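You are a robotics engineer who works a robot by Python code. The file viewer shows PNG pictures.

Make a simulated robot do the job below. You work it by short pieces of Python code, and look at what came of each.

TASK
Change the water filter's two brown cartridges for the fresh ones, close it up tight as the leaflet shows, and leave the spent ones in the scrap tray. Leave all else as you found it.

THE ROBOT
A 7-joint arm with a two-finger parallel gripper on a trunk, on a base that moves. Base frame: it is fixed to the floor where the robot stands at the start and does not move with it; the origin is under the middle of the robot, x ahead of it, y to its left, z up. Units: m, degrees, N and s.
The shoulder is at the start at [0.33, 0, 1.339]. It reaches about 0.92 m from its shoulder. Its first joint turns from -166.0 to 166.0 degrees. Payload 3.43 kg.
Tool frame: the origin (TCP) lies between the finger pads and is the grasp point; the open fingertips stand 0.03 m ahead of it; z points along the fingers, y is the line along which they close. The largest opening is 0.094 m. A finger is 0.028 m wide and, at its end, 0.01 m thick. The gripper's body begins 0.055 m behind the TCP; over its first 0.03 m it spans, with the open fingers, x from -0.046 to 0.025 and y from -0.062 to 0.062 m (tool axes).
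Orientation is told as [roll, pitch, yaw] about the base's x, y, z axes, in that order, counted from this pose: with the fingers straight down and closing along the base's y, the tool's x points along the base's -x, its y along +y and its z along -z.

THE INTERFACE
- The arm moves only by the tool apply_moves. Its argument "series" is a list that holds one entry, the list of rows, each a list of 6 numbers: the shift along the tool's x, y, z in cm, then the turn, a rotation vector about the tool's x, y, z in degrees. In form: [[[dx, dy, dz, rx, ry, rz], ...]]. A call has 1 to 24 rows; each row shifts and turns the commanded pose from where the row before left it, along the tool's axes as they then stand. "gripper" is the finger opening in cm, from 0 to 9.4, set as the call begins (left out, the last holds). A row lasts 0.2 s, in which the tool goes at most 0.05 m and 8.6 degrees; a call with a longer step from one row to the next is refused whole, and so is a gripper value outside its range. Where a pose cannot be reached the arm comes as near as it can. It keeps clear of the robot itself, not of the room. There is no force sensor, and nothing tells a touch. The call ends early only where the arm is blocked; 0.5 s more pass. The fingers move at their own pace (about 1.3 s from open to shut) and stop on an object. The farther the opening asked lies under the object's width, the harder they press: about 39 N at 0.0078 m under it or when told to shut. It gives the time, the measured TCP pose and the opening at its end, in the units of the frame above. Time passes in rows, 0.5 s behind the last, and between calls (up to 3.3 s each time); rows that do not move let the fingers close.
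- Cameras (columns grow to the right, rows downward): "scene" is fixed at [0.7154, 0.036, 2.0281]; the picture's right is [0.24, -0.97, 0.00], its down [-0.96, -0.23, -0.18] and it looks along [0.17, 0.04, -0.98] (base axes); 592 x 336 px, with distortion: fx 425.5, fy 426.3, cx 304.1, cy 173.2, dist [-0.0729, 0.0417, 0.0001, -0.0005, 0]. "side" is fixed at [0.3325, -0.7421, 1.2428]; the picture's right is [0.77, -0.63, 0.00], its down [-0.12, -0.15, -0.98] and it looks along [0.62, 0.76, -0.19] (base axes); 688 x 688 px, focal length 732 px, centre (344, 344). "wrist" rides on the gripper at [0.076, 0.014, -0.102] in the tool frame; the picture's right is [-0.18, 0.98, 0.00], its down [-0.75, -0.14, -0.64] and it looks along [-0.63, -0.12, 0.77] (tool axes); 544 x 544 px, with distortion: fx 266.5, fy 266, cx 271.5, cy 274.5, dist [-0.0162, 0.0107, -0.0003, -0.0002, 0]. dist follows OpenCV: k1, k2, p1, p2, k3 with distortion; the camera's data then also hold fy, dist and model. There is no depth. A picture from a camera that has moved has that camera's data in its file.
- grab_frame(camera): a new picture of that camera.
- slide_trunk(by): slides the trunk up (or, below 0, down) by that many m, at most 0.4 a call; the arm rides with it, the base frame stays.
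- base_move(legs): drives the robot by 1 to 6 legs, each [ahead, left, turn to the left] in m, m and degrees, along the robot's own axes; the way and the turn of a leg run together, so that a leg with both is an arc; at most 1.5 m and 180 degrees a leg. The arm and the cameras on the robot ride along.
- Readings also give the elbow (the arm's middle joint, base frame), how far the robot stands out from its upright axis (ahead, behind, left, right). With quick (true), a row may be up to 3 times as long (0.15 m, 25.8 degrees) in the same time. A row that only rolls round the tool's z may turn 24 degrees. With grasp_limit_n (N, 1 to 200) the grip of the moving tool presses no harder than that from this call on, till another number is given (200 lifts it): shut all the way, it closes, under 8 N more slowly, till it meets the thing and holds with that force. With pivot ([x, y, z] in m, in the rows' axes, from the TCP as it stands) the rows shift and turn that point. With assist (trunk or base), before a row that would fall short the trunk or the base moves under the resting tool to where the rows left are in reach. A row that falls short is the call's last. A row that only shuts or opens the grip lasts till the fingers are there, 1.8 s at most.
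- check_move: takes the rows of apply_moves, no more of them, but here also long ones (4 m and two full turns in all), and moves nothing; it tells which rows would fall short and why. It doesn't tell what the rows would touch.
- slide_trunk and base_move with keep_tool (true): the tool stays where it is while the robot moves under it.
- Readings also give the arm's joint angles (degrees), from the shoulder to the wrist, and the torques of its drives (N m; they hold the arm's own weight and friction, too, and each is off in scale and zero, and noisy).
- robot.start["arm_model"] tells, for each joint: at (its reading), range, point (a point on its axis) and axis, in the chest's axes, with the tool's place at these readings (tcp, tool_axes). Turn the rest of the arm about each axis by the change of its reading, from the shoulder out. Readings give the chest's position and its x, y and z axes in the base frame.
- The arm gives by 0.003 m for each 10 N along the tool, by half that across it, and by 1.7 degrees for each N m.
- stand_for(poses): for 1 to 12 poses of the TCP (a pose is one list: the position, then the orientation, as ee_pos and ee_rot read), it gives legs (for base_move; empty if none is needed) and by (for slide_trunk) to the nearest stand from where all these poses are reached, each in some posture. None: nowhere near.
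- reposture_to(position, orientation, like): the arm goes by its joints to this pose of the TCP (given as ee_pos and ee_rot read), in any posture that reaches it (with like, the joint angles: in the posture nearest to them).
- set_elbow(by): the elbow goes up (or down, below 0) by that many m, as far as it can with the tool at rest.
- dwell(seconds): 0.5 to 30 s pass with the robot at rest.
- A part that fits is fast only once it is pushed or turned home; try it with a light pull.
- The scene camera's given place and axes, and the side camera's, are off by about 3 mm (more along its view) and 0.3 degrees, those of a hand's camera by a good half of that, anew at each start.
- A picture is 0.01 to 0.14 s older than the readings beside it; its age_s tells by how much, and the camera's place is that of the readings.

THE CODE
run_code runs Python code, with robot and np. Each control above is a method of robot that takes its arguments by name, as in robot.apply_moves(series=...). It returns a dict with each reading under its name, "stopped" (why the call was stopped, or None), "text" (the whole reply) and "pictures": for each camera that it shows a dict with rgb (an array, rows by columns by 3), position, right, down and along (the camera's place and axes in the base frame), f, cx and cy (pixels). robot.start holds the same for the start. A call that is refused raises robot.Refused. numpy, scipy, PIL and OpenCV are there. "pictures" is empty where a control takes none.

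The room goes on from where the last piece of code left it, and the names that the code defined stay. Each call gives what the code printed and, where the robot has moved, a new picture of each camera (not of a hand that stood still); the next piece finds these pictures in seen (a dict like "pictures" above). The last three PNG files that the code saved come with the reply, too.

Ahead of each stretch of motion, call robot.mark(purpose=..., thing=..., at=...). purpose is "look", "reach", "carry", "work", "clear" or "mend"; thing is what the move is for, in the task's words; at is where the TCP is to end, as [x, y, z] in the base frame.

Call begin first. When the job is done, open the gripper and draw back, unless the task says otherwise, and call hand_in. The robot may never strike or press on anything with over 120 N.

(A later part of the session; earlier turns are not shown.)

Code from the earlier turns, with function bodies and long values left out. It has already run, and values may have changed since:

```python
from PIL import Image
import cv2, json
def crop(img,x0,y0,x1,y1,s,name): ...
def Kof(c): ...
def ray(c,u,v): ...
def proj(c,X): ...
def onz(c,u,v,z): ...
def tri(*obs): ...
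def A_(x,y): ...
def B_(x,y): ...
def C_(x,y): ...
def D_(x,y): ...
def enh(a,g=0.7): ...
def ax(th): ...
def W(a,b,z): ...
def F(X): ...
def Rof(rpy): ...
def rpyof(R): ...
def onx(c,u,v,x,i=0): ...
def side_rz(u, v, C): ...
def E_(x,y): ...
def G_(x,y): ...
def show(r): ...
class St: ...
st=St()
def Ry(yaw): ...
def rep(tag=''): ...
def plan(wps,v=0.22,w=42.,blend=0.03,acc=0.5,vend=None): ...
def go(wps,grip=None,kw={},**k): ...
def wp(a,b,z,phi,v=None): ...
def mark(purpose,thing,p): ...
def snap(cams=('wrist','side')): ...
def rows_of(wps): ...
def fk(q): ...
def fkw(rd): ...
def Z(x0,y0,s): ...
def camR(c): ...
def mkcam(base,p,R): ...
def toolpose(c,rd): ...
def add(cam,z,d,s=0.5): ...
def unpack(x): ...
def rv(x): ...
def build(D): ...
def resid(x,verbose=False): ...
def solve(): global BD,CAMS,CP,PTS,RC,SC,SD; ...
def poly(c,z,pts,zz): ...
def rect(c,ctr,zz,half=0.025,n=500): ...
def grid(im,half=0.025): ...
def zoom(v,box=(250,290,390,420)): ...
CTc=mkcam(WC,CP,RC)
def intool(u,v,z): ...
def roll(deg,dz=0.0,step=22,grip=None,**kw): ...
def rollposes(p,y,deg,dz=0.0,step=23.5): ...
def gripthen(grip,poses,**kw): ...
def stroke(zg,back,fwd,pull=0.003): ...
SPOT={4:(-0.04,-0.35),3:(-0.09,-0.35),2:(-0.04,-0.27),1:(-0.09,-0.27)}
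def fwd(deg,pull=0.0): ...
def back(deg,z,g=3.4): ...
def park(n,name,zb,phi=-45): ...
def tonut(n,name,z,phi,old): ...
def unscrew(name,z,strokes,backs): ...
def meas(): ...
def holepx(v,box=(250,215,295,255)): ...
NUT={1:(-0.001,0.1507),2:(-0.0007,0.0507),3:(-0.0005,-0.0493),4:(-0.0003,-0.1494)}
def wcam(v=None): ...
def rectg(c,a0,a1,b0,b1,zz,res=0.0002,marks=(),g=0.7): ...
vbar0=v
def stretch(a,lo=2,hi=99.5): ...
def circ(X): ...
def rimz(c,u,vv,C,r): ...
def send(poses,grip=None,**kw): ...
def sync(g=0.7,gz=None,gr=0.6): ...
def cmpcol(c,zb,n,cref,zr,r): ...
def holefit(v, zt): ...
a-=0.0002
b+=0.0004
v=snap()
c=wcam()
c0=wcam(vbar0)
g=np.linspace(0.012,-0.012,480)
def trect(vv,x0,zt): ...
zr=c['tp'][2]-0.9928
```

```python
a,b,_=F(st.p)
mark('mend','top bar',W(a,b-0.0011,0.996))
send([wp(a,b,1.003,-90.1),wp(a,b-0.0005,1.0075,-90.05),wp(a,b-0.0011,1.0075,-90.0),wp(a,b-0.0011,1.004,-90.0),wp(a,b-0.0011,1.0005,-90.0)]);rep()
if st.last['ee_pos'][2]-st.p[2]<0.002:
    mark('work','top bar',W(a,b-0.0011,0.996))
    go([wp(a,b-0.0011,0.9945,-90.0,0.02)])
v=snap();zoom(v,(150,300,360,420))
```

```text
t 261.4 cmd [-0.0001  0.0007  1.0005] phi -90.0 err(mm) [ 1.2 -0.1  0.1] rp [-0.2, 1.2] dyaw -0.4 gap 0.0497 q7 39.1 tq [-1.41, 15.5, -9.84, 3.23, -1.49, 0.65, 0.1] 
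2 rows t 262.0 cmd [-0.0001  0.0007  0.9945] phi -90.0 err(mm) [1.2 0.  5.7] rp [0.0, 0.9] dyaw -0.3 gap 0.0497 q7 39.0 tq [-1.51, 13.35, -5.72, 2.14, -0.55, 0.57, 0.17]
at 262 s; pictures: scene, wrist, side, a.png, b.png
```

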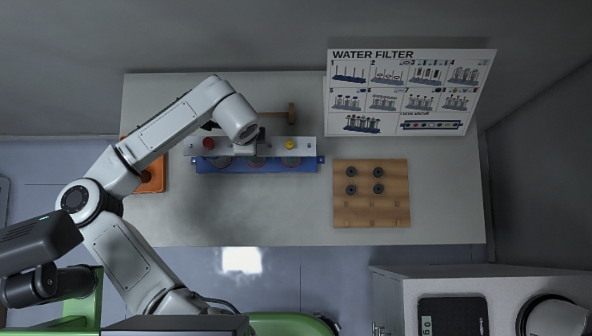

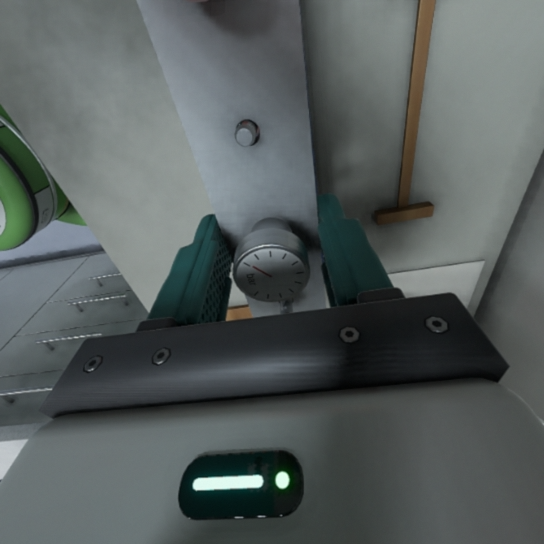

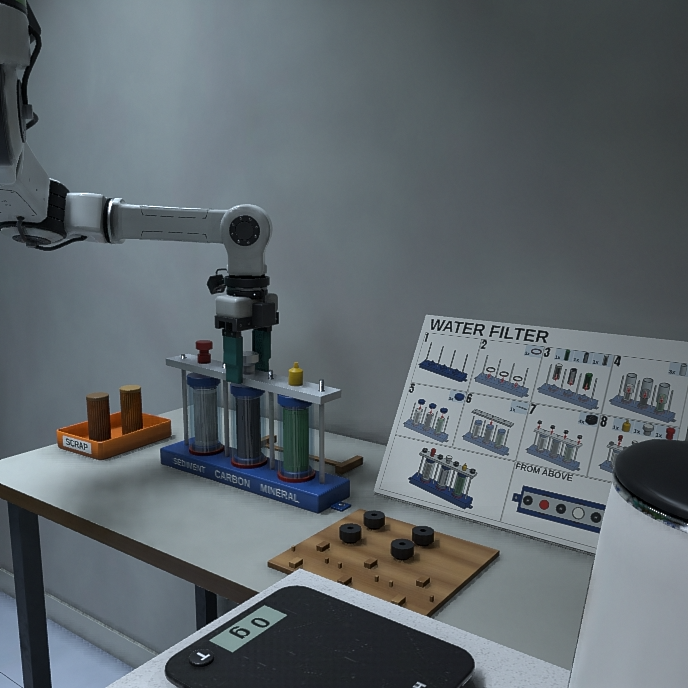

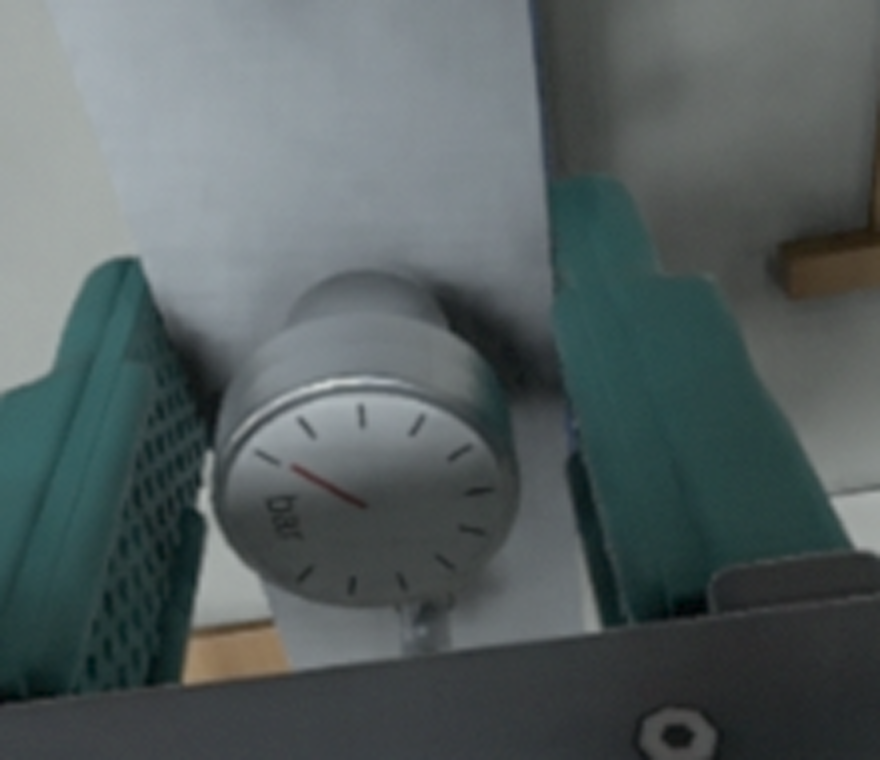

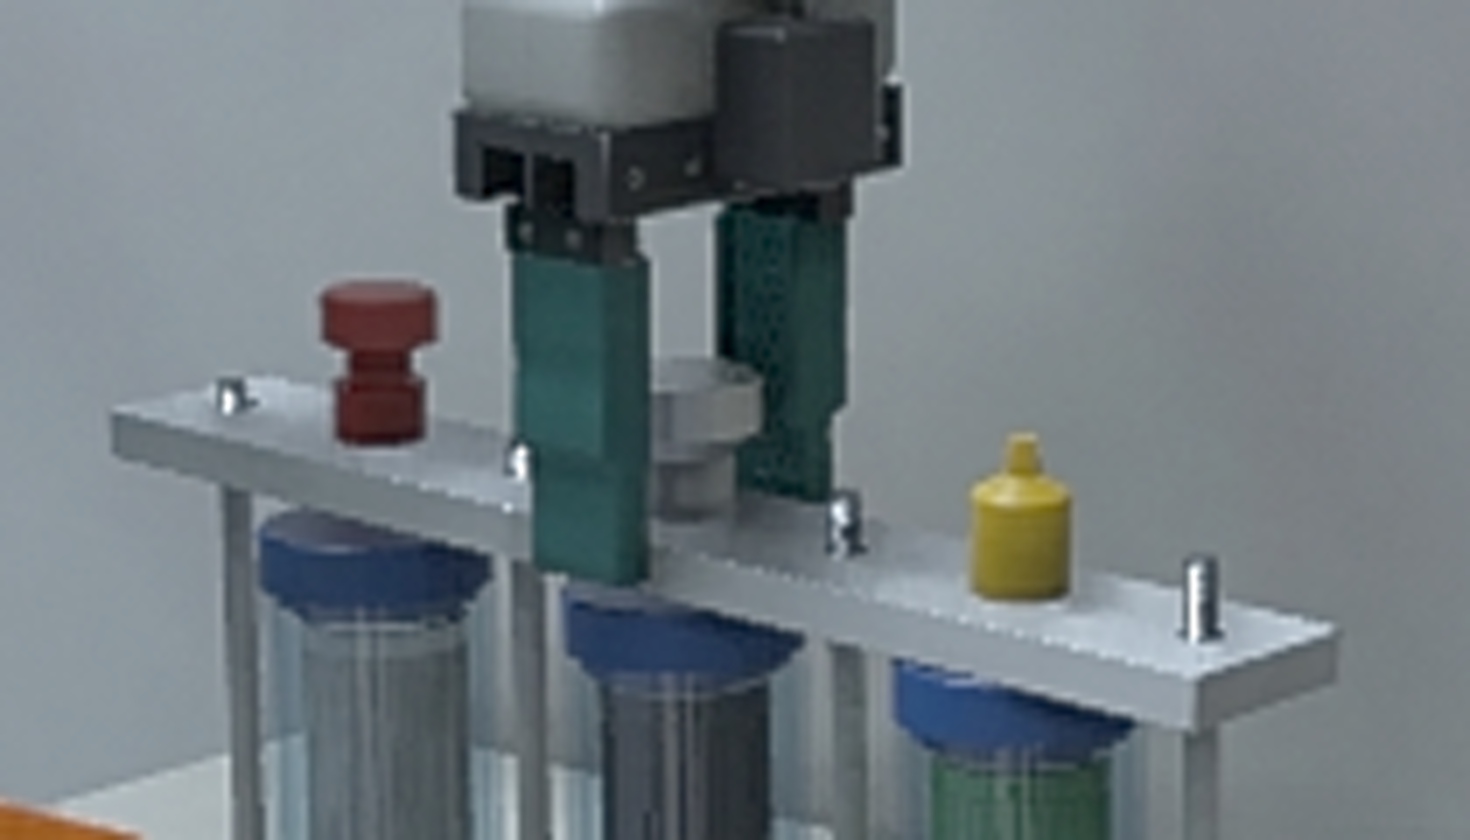

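```python
c=wcam();print(F(c['tp']),rpyof(c['tR']))
def tz(X): return (c['tR'].T@(X-c['tp']))
r2,r3=tz(W(*NUT[2],0.9928)),tz(W(*NUT[3],0.9928));print(r2,r3,tz(W(*NUT[1],0.9928)),tz(W(*NUT[4],0.9928)))
print(holefit(v,0.0206))
Image.fromarray(np.vstack([np.hstack([trect(v,0.0495,0.0206),trect(v,0.0495,r2[2])]),np.hstack([trect(v,-0.0505,0.0224),trect(v,-0.0505,r3[2])])])).save('a.png')
ims=[enh(x['side']['rgb'][345:375,160:205].astype(float),0.8) for x in (vbar0,st.views[-2],st.views[-1])]
ims2=[enh(x['side']['rgb'][372:402,300:345].astype(float),0.8) for x in (vbar0,st.views[-2],st.views[-1])]
Image.fromarray(cv2.resize(np.hstack([np.vstack(ims),np.vstack(ims2)]),None,fx=14,fy=14,interpolation=cv2.INTER_CUBIC)).save('b.png')
crop(enh(seen['scene']['rgb'].astype(float),0.8),175,128,330,165,9,'c.png')
```

```text
[-0.0001  0.0006  1.0002] [ -0.0574   0.8339 -76.0797]
[ 0.05   -0.0009  0.0081] [-0.05   -0.0001  0.0067] [ 0.15   -0.0018  0.0096] [-0.15    0.0006  0.0052]
(array([ 0.049 , -0.0012]), np.float64(0.0052), np.float64(0.00024), 36)
at 262 s; pictures: a.png, b.png, c.png
```

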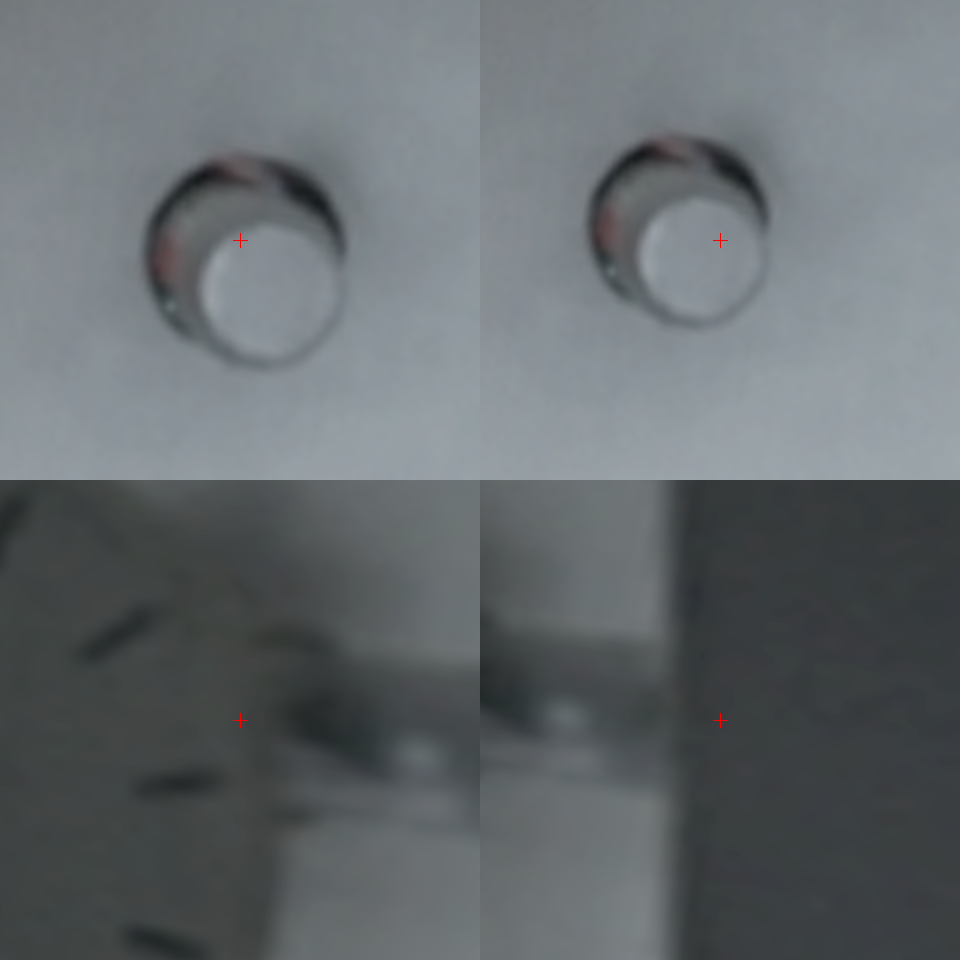

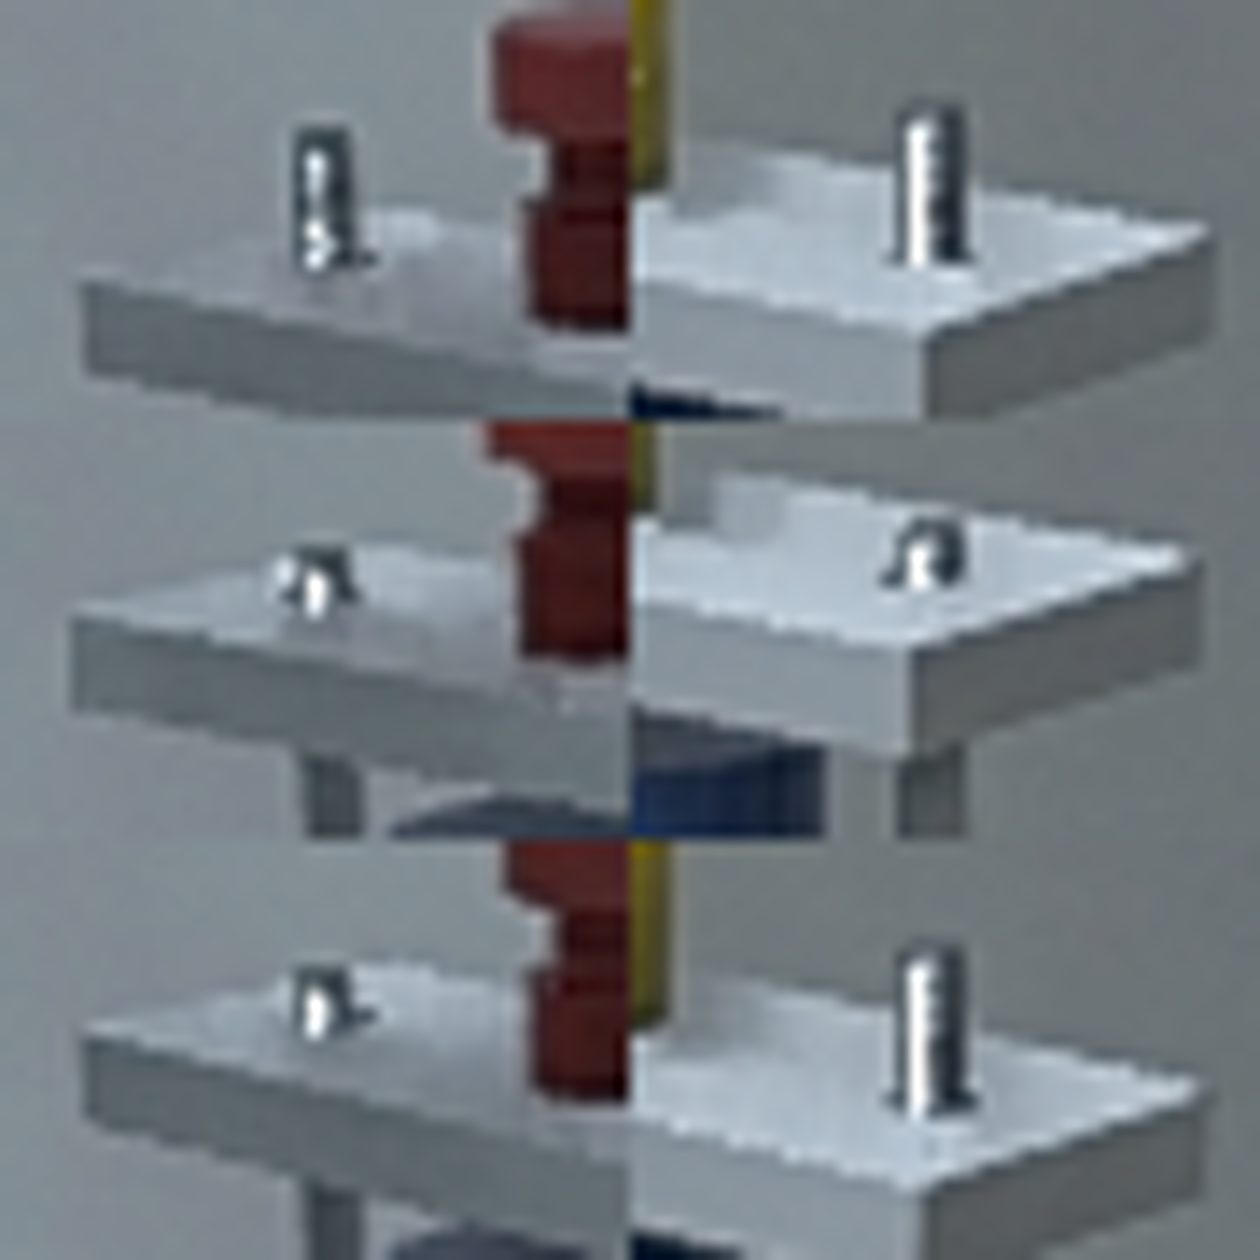

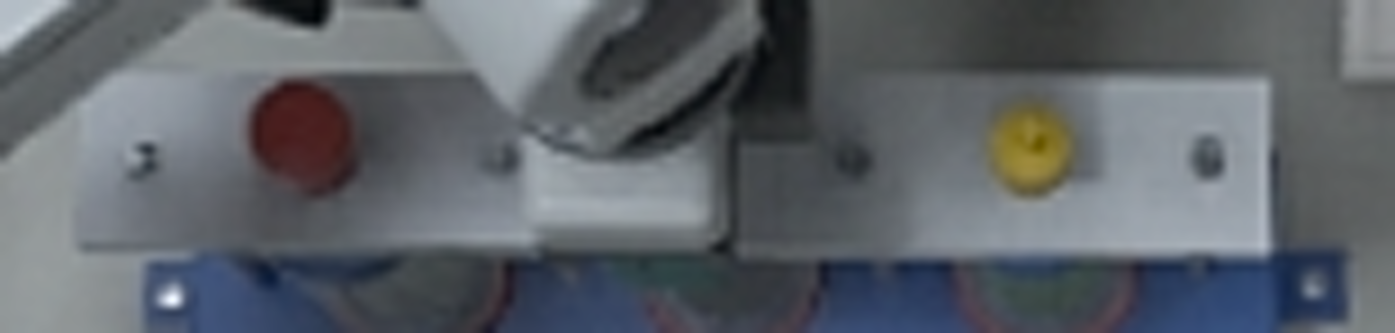

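```python
a,b,_=F(st.p)
mark('mend','top bar',W(a,b,0.996))
send([wp(a,b,1.0,-90.0),wp(a-0.0001,b+0.0001,1.005,-89.85),wp(a-0.0003,b+0.0003,1.0055,-89.75)]);rep()
def barcheck():
    v=snap();c=wcam();print(F(c['tp']),rpyof(c['tR']))
    r2,r3=c['tR'].T@(W(*NUT[2],0.9928)-c['tp']),c['tR'].T@(W(*NUT[3],0.9928)-c['tp']);print(r2,r3,holefit(v,0.0206))
    Image.fromarray(np.vstack([np.hstack([trect(v,0.0495,0.0206),trect(v,0.0495,r2[2])]),np.hstack([trect(v,-0.0505,0.0224),trect(v,-0.0505,r3[2])])])).save('a.png')
    crop(enh(v['side']['rgb'].astype(float),0.7),150,300,360,420,7,'b.png')
    return v
v=barcheck()
```

```text
t 262.9 cmd [-0.0004  0.001   1.0055] phi -89.8 err(mm) [ 0.5  1.1 -1.3] rp [-0.1, 0.3] dyaw -0.1 gap 0.0491 q7 38.8 tq [-0.67, 18.66, -11.51, 3.6, -1.2, 0.07, -0.01] 
[-0.0001  0.0017  1.0048] [ -0.1529   0.2447 -75.624 ]
[ 0.049  -0.0005  0.0122] [-0.051  -0.0005  0.0118] (array([ 0.0485, -0.0006]), np.float64(0.0054), np.float64(0.00037), 36)
at 263 s; pictures: scene, wrist, side, a.png, b.png
```

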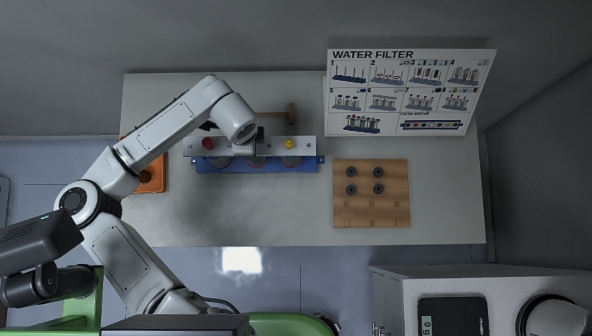

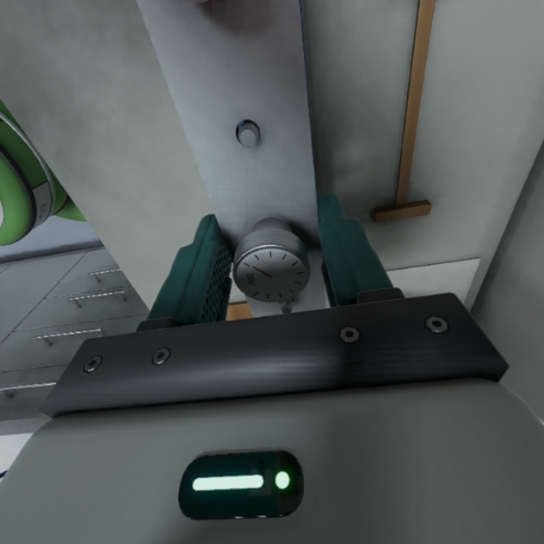

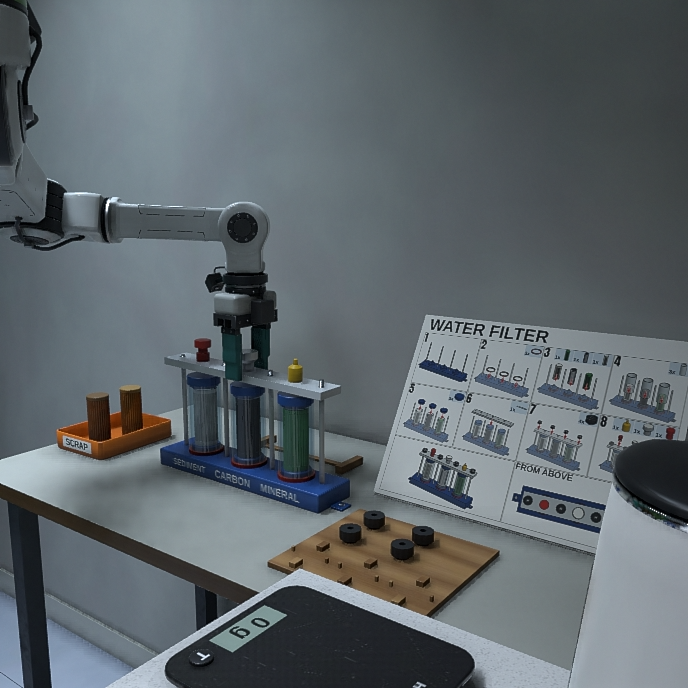

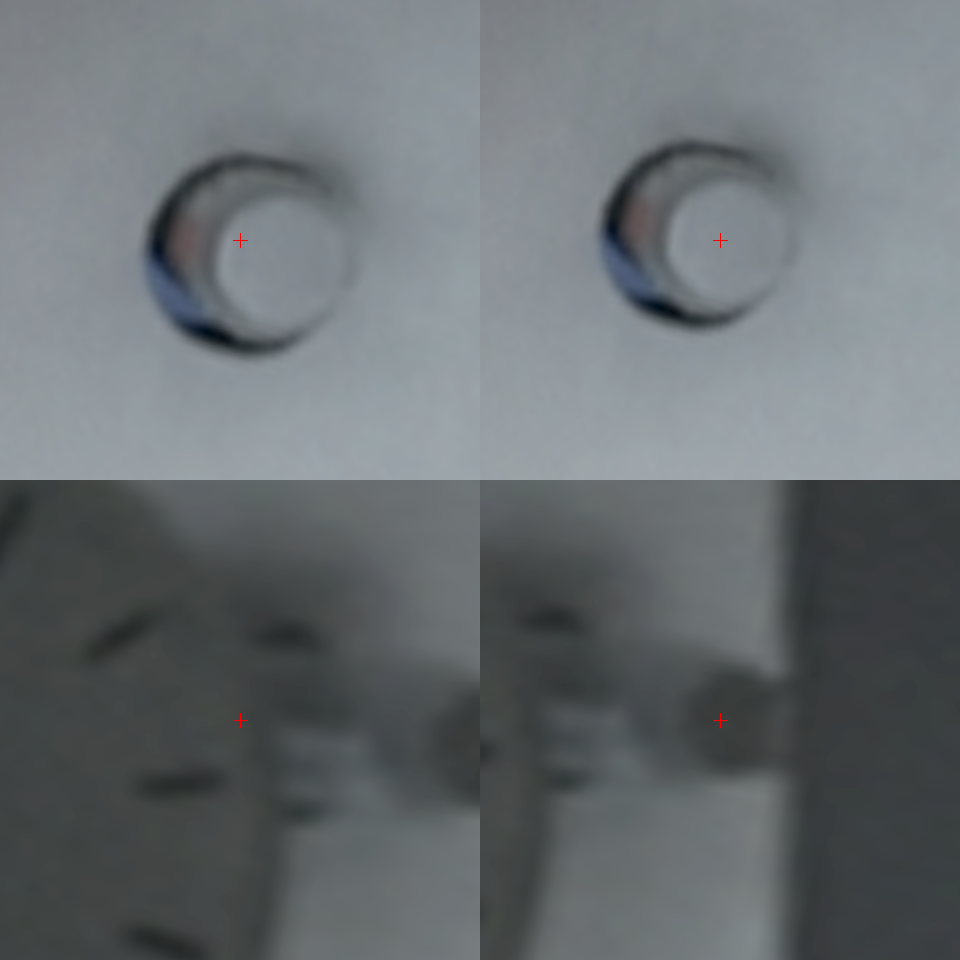

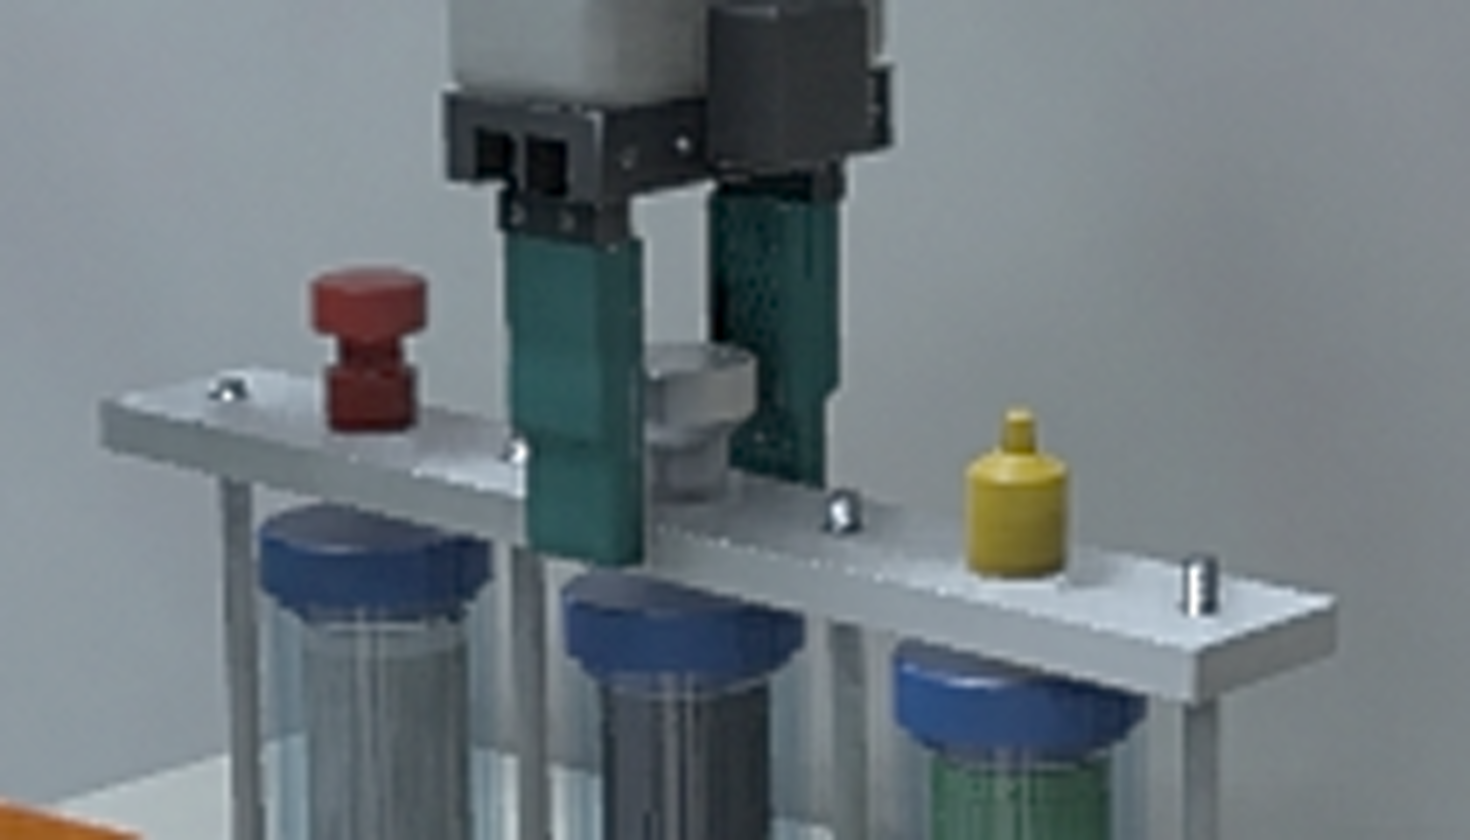

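```python
a,b,_=F(st.p)
send([wp(a+0.0004,b-0.0002,1.005,-89.87)]);rep()
v=barcheck()
```

```text
t 263.4 cmd [-0.      0.0008  1.005 ] phi -89.9 err(mm) [-0.5 -1.  -1.6] rp [-0.2, 0.3] dyaw -0.1 gap 0.0491 q7 39.0 tq [-0.2, 17.91, -11.46, 3.42, -1.22, 0.17, 0.02] 
[0.0006 0.0014 1.0037] [ -0.2309   0.2256 -75.7325]
[ 0.0493 -0.0012  0.0111] [-0.0507 -0.001   0.0107] (array([ 0.0489, -0.0007]), np.float64(0.0052), np.float64(0.00026), 35)
at 263 s; pictures: scene, wrist, side, a.png, b.png
```

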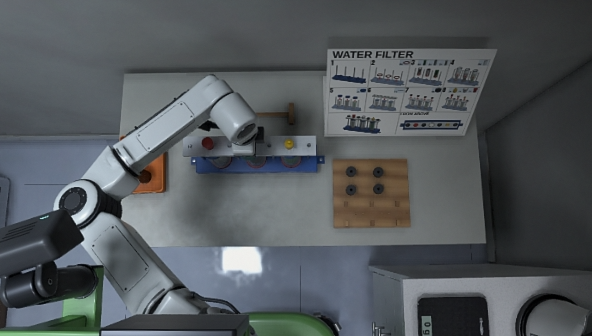

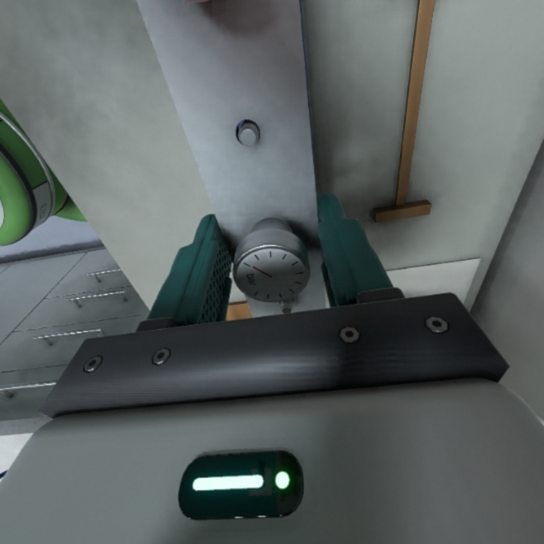

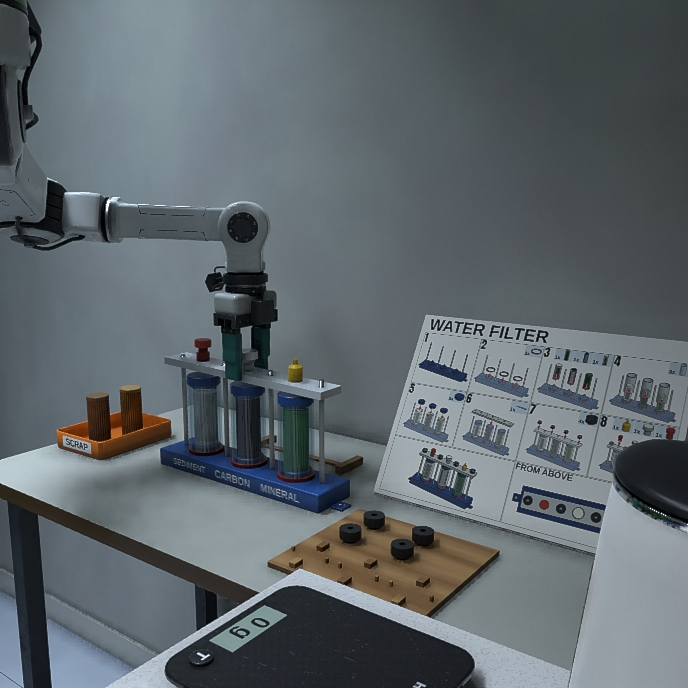

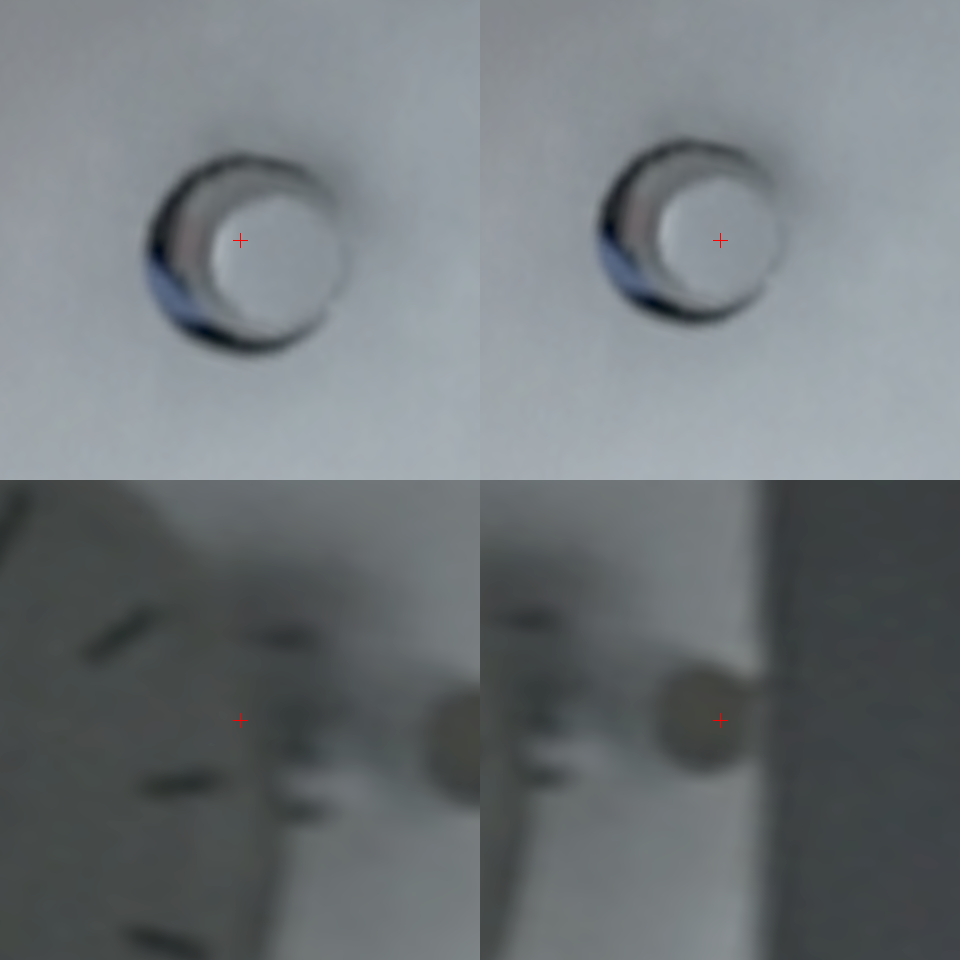

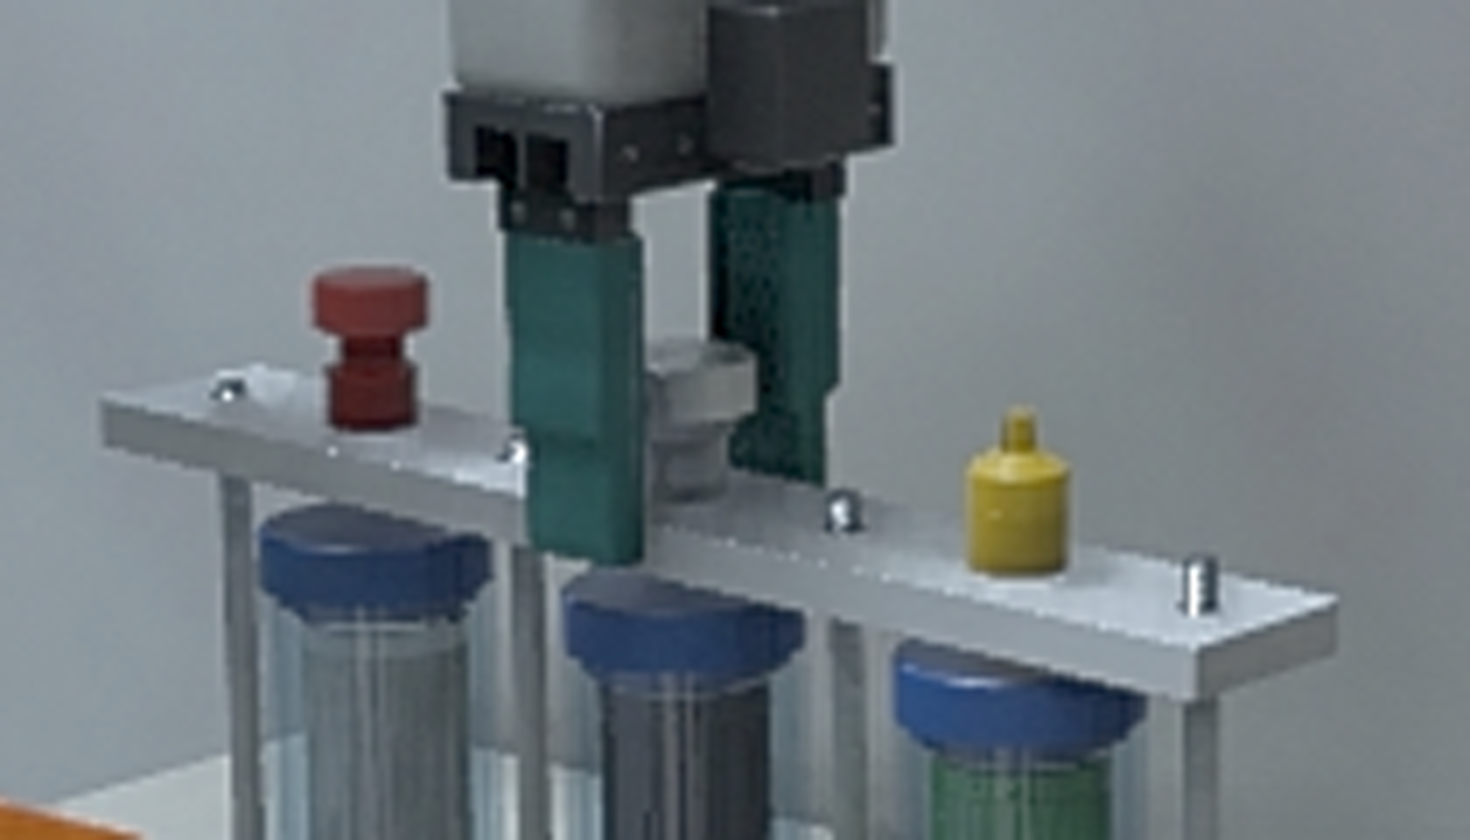

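```python
a,b,_=F(st.p)
send([wp(a+0.0002,b-0.0001,1.0045,-90.03)]);rep()
v=barcheck()
```

```text
t 263.7 cmd [0.0002 0.0007 1.0045] phi -90.0 err(mm) [-0.8 -1.  -1.1] rp [-0.1, 0.3] dyaw 0.1 gap 0.0491 q7 38.9 tq [-0.67, 17.8, -11.18, 3.7, -1.12, 0.15, 0.02] 
[0.0005 0.0011 1.0038] [ -0.1666   0.2244 -75.7308]
[ 0.0496 -0.0012  0.0112] [-0.0504 -0.001   0.0108] (array([ 0.049 , -0.0009]), np.float64(0.0051), np.float64(0.00014), 36)
at 264 s; pictures: scene, wrist, side, a.png, b.png
```

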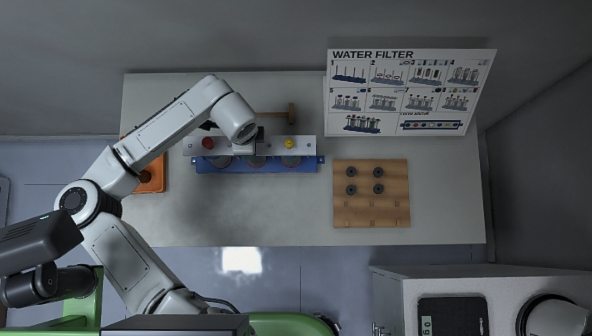

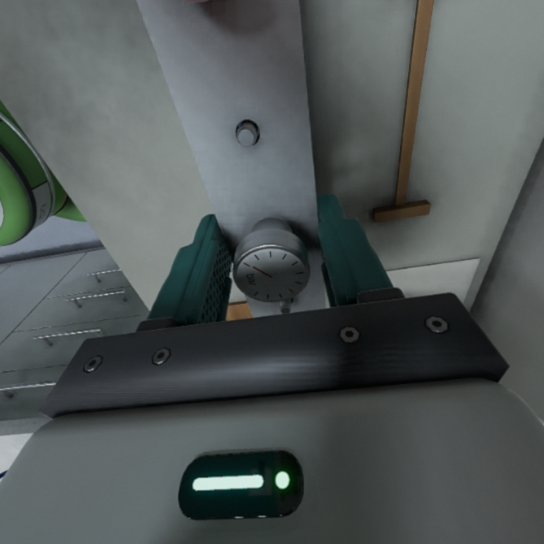

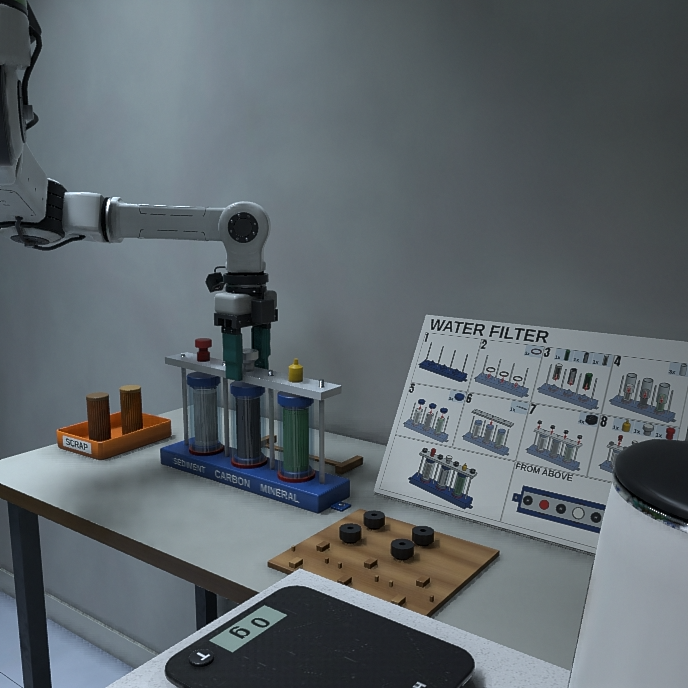

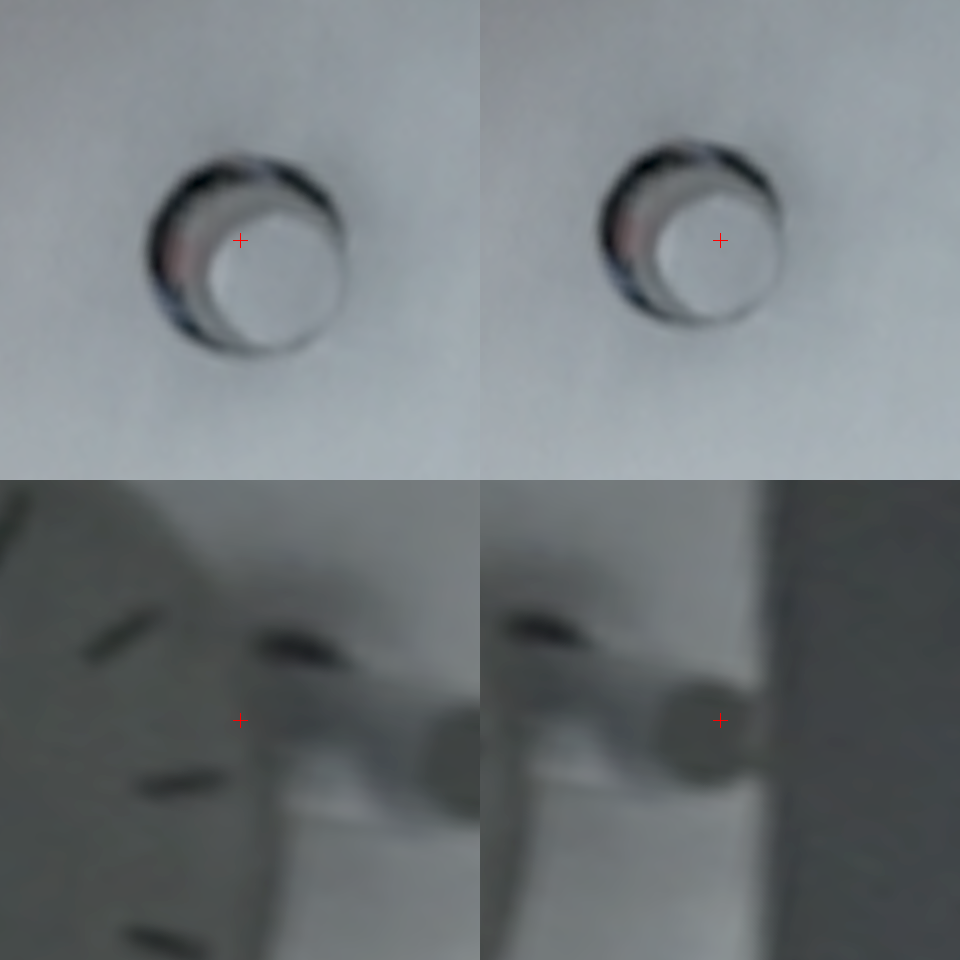

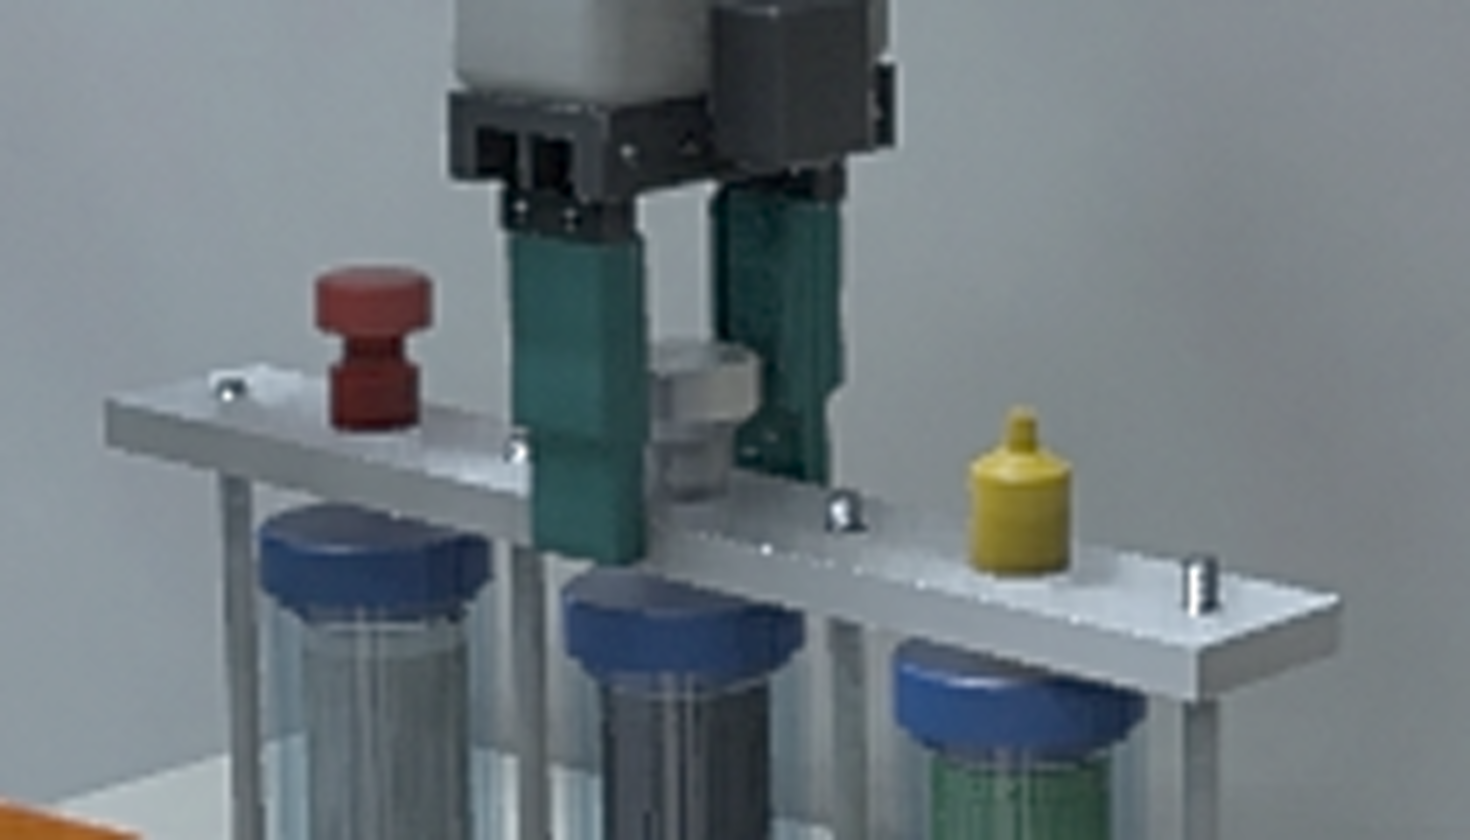

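```python
a,b,_=F(st.p)
mark('work','top bar',W(a,b,0.996))
go([wp(a,b,0.9945,-90.05,0.015)])
v=snap();zoom(v,(150,300,360,420))
```

```text
4 rows t 264.8 cmd [0.0002 0.0007 0.9945] phi -90.0 err(mm) [0.8 0.9 0.3] rp [-0.1, -0.9] dyaw -0.2 gap 0.0493 q7 40.4 tq [-0.56, 16.89, -8.83, 3.08, -0.38, -0.17, 0.05]
at 265 s; pictures: scene, wrist, side, a.png, b.png
```

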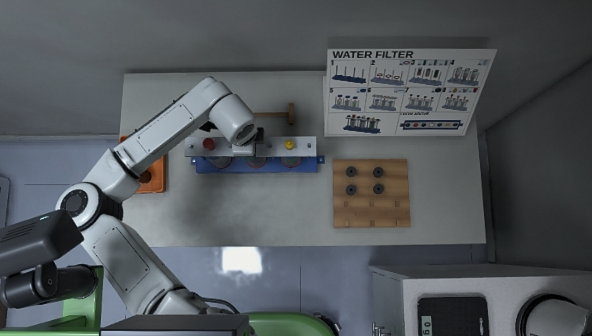

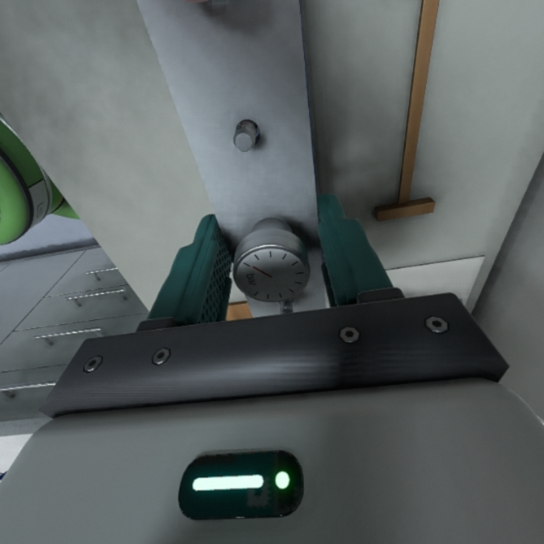

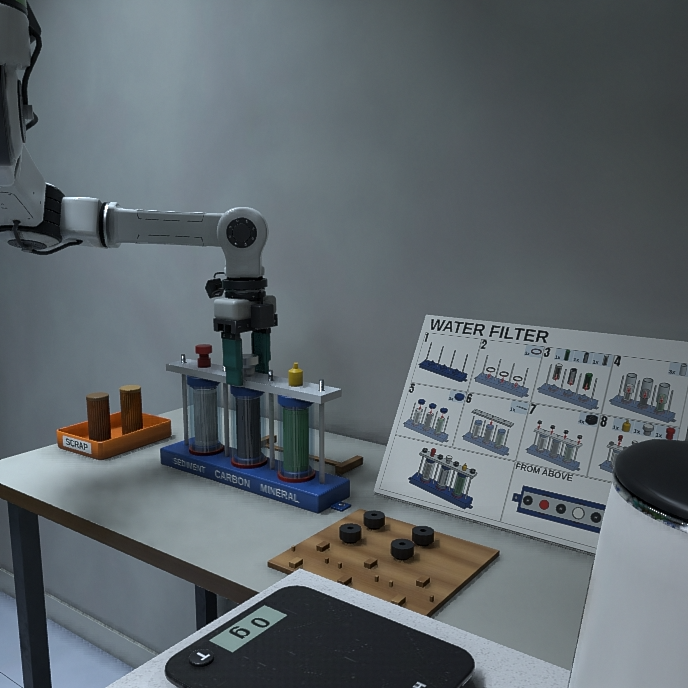

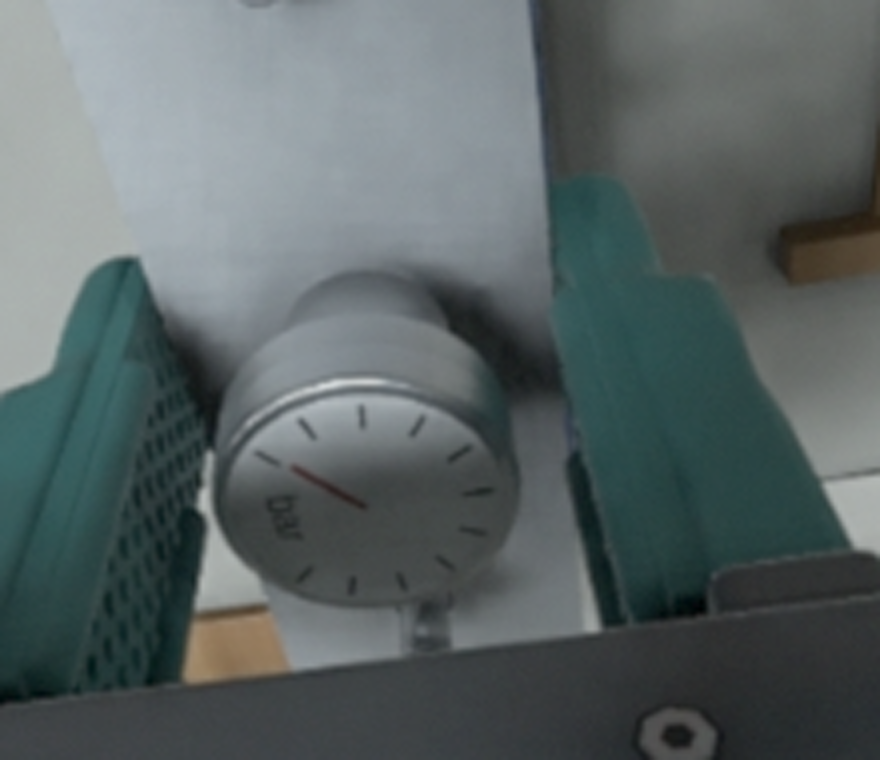

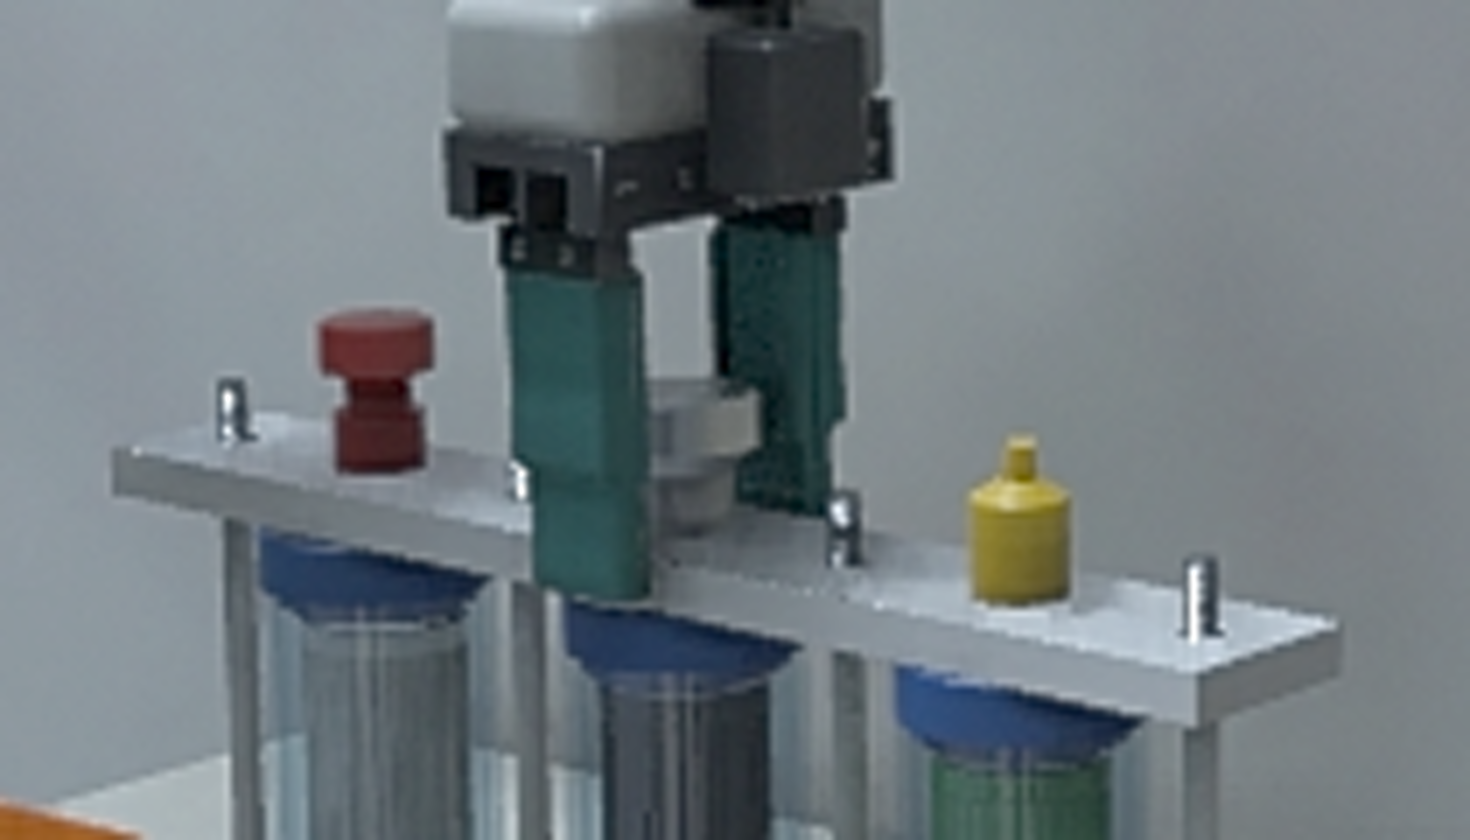

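```python
mark('clear','top bar',st.p); send([(st.p.copy(),st.yaw)],grip=6.0); rep('open')
v=snap(); sync(0.6)
# where the nuts stand, from the wrist picture taken when the last one was let go and from the fixed cameras
vv=[x for x in st.views if abs(x['read']['clock']-157.6)<0.6][-1]; cc=wcam(vv)
im=rectg(cc,-0.12,-0.01,-0.39,-0.23,0.8261,res=0.00015,marks=[SPOT[k]+(0.0146,) for k in SPOT])
Image.fromarray(im).save('c.png')
a,b,_=F(st.p); ZN=0.8483
mark('reach','second nut',W(*SPOT[2],ZN))
ps=plan([wp(a,b,1.06,-90,0.12),wp(-0.035,-0.22,1.05,-25),wp(*SPOT[2],0.96,5),wp(*SPOT[2],0.885,15,0.12)],blend=[0.02,0.045,0.03])
send(ps);rep()
v=snap();sync(0.7);c=wcam()
Image.fromarray(rectg(c,-0.12,-0.01,-0.39,-0.23,0.8261,res=0.00015,marks=[SPOT[k]+(0.0146,) for k in SPOT])).save('a.png')
crop(enh(v['side']['rgb'].astype(float),0.7),150,330,360,420,7,'b.png')
```

```text
open t 265.6 cmd [0.0002 0.0007 0.9945] phi -90.0 err(mm) [ 0.1  0.5 -2.7] rp [-0.1, 0.0] dyaw -0.2 gap 0.0605 q7 40.0 tq [-0.27, 17.56, -9.6, 3.41, -0.96, 0.04, 0.01] 
sync [ 0.2  1.1 -2.2] [-0.12  0.09 -0.21]
 t 269.6 cmd [-0.04  -0.27   0.885] phi 15.0 err(mm) [ 0.9  0.1 -1.9] rp [0.3, 0.3] dyaw -0.2 gap 0.0605 q7 -84.6 tq [-0.13, 16.4, -9.13, 5.82, -1.02, 0.26, 0.06] 
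sync [-0.3  0.4 -1.6] [ 0.15  0.3  -0.11]
at 270 s; pictures: scene, wrist, side, c.png, a.png, b.png
```

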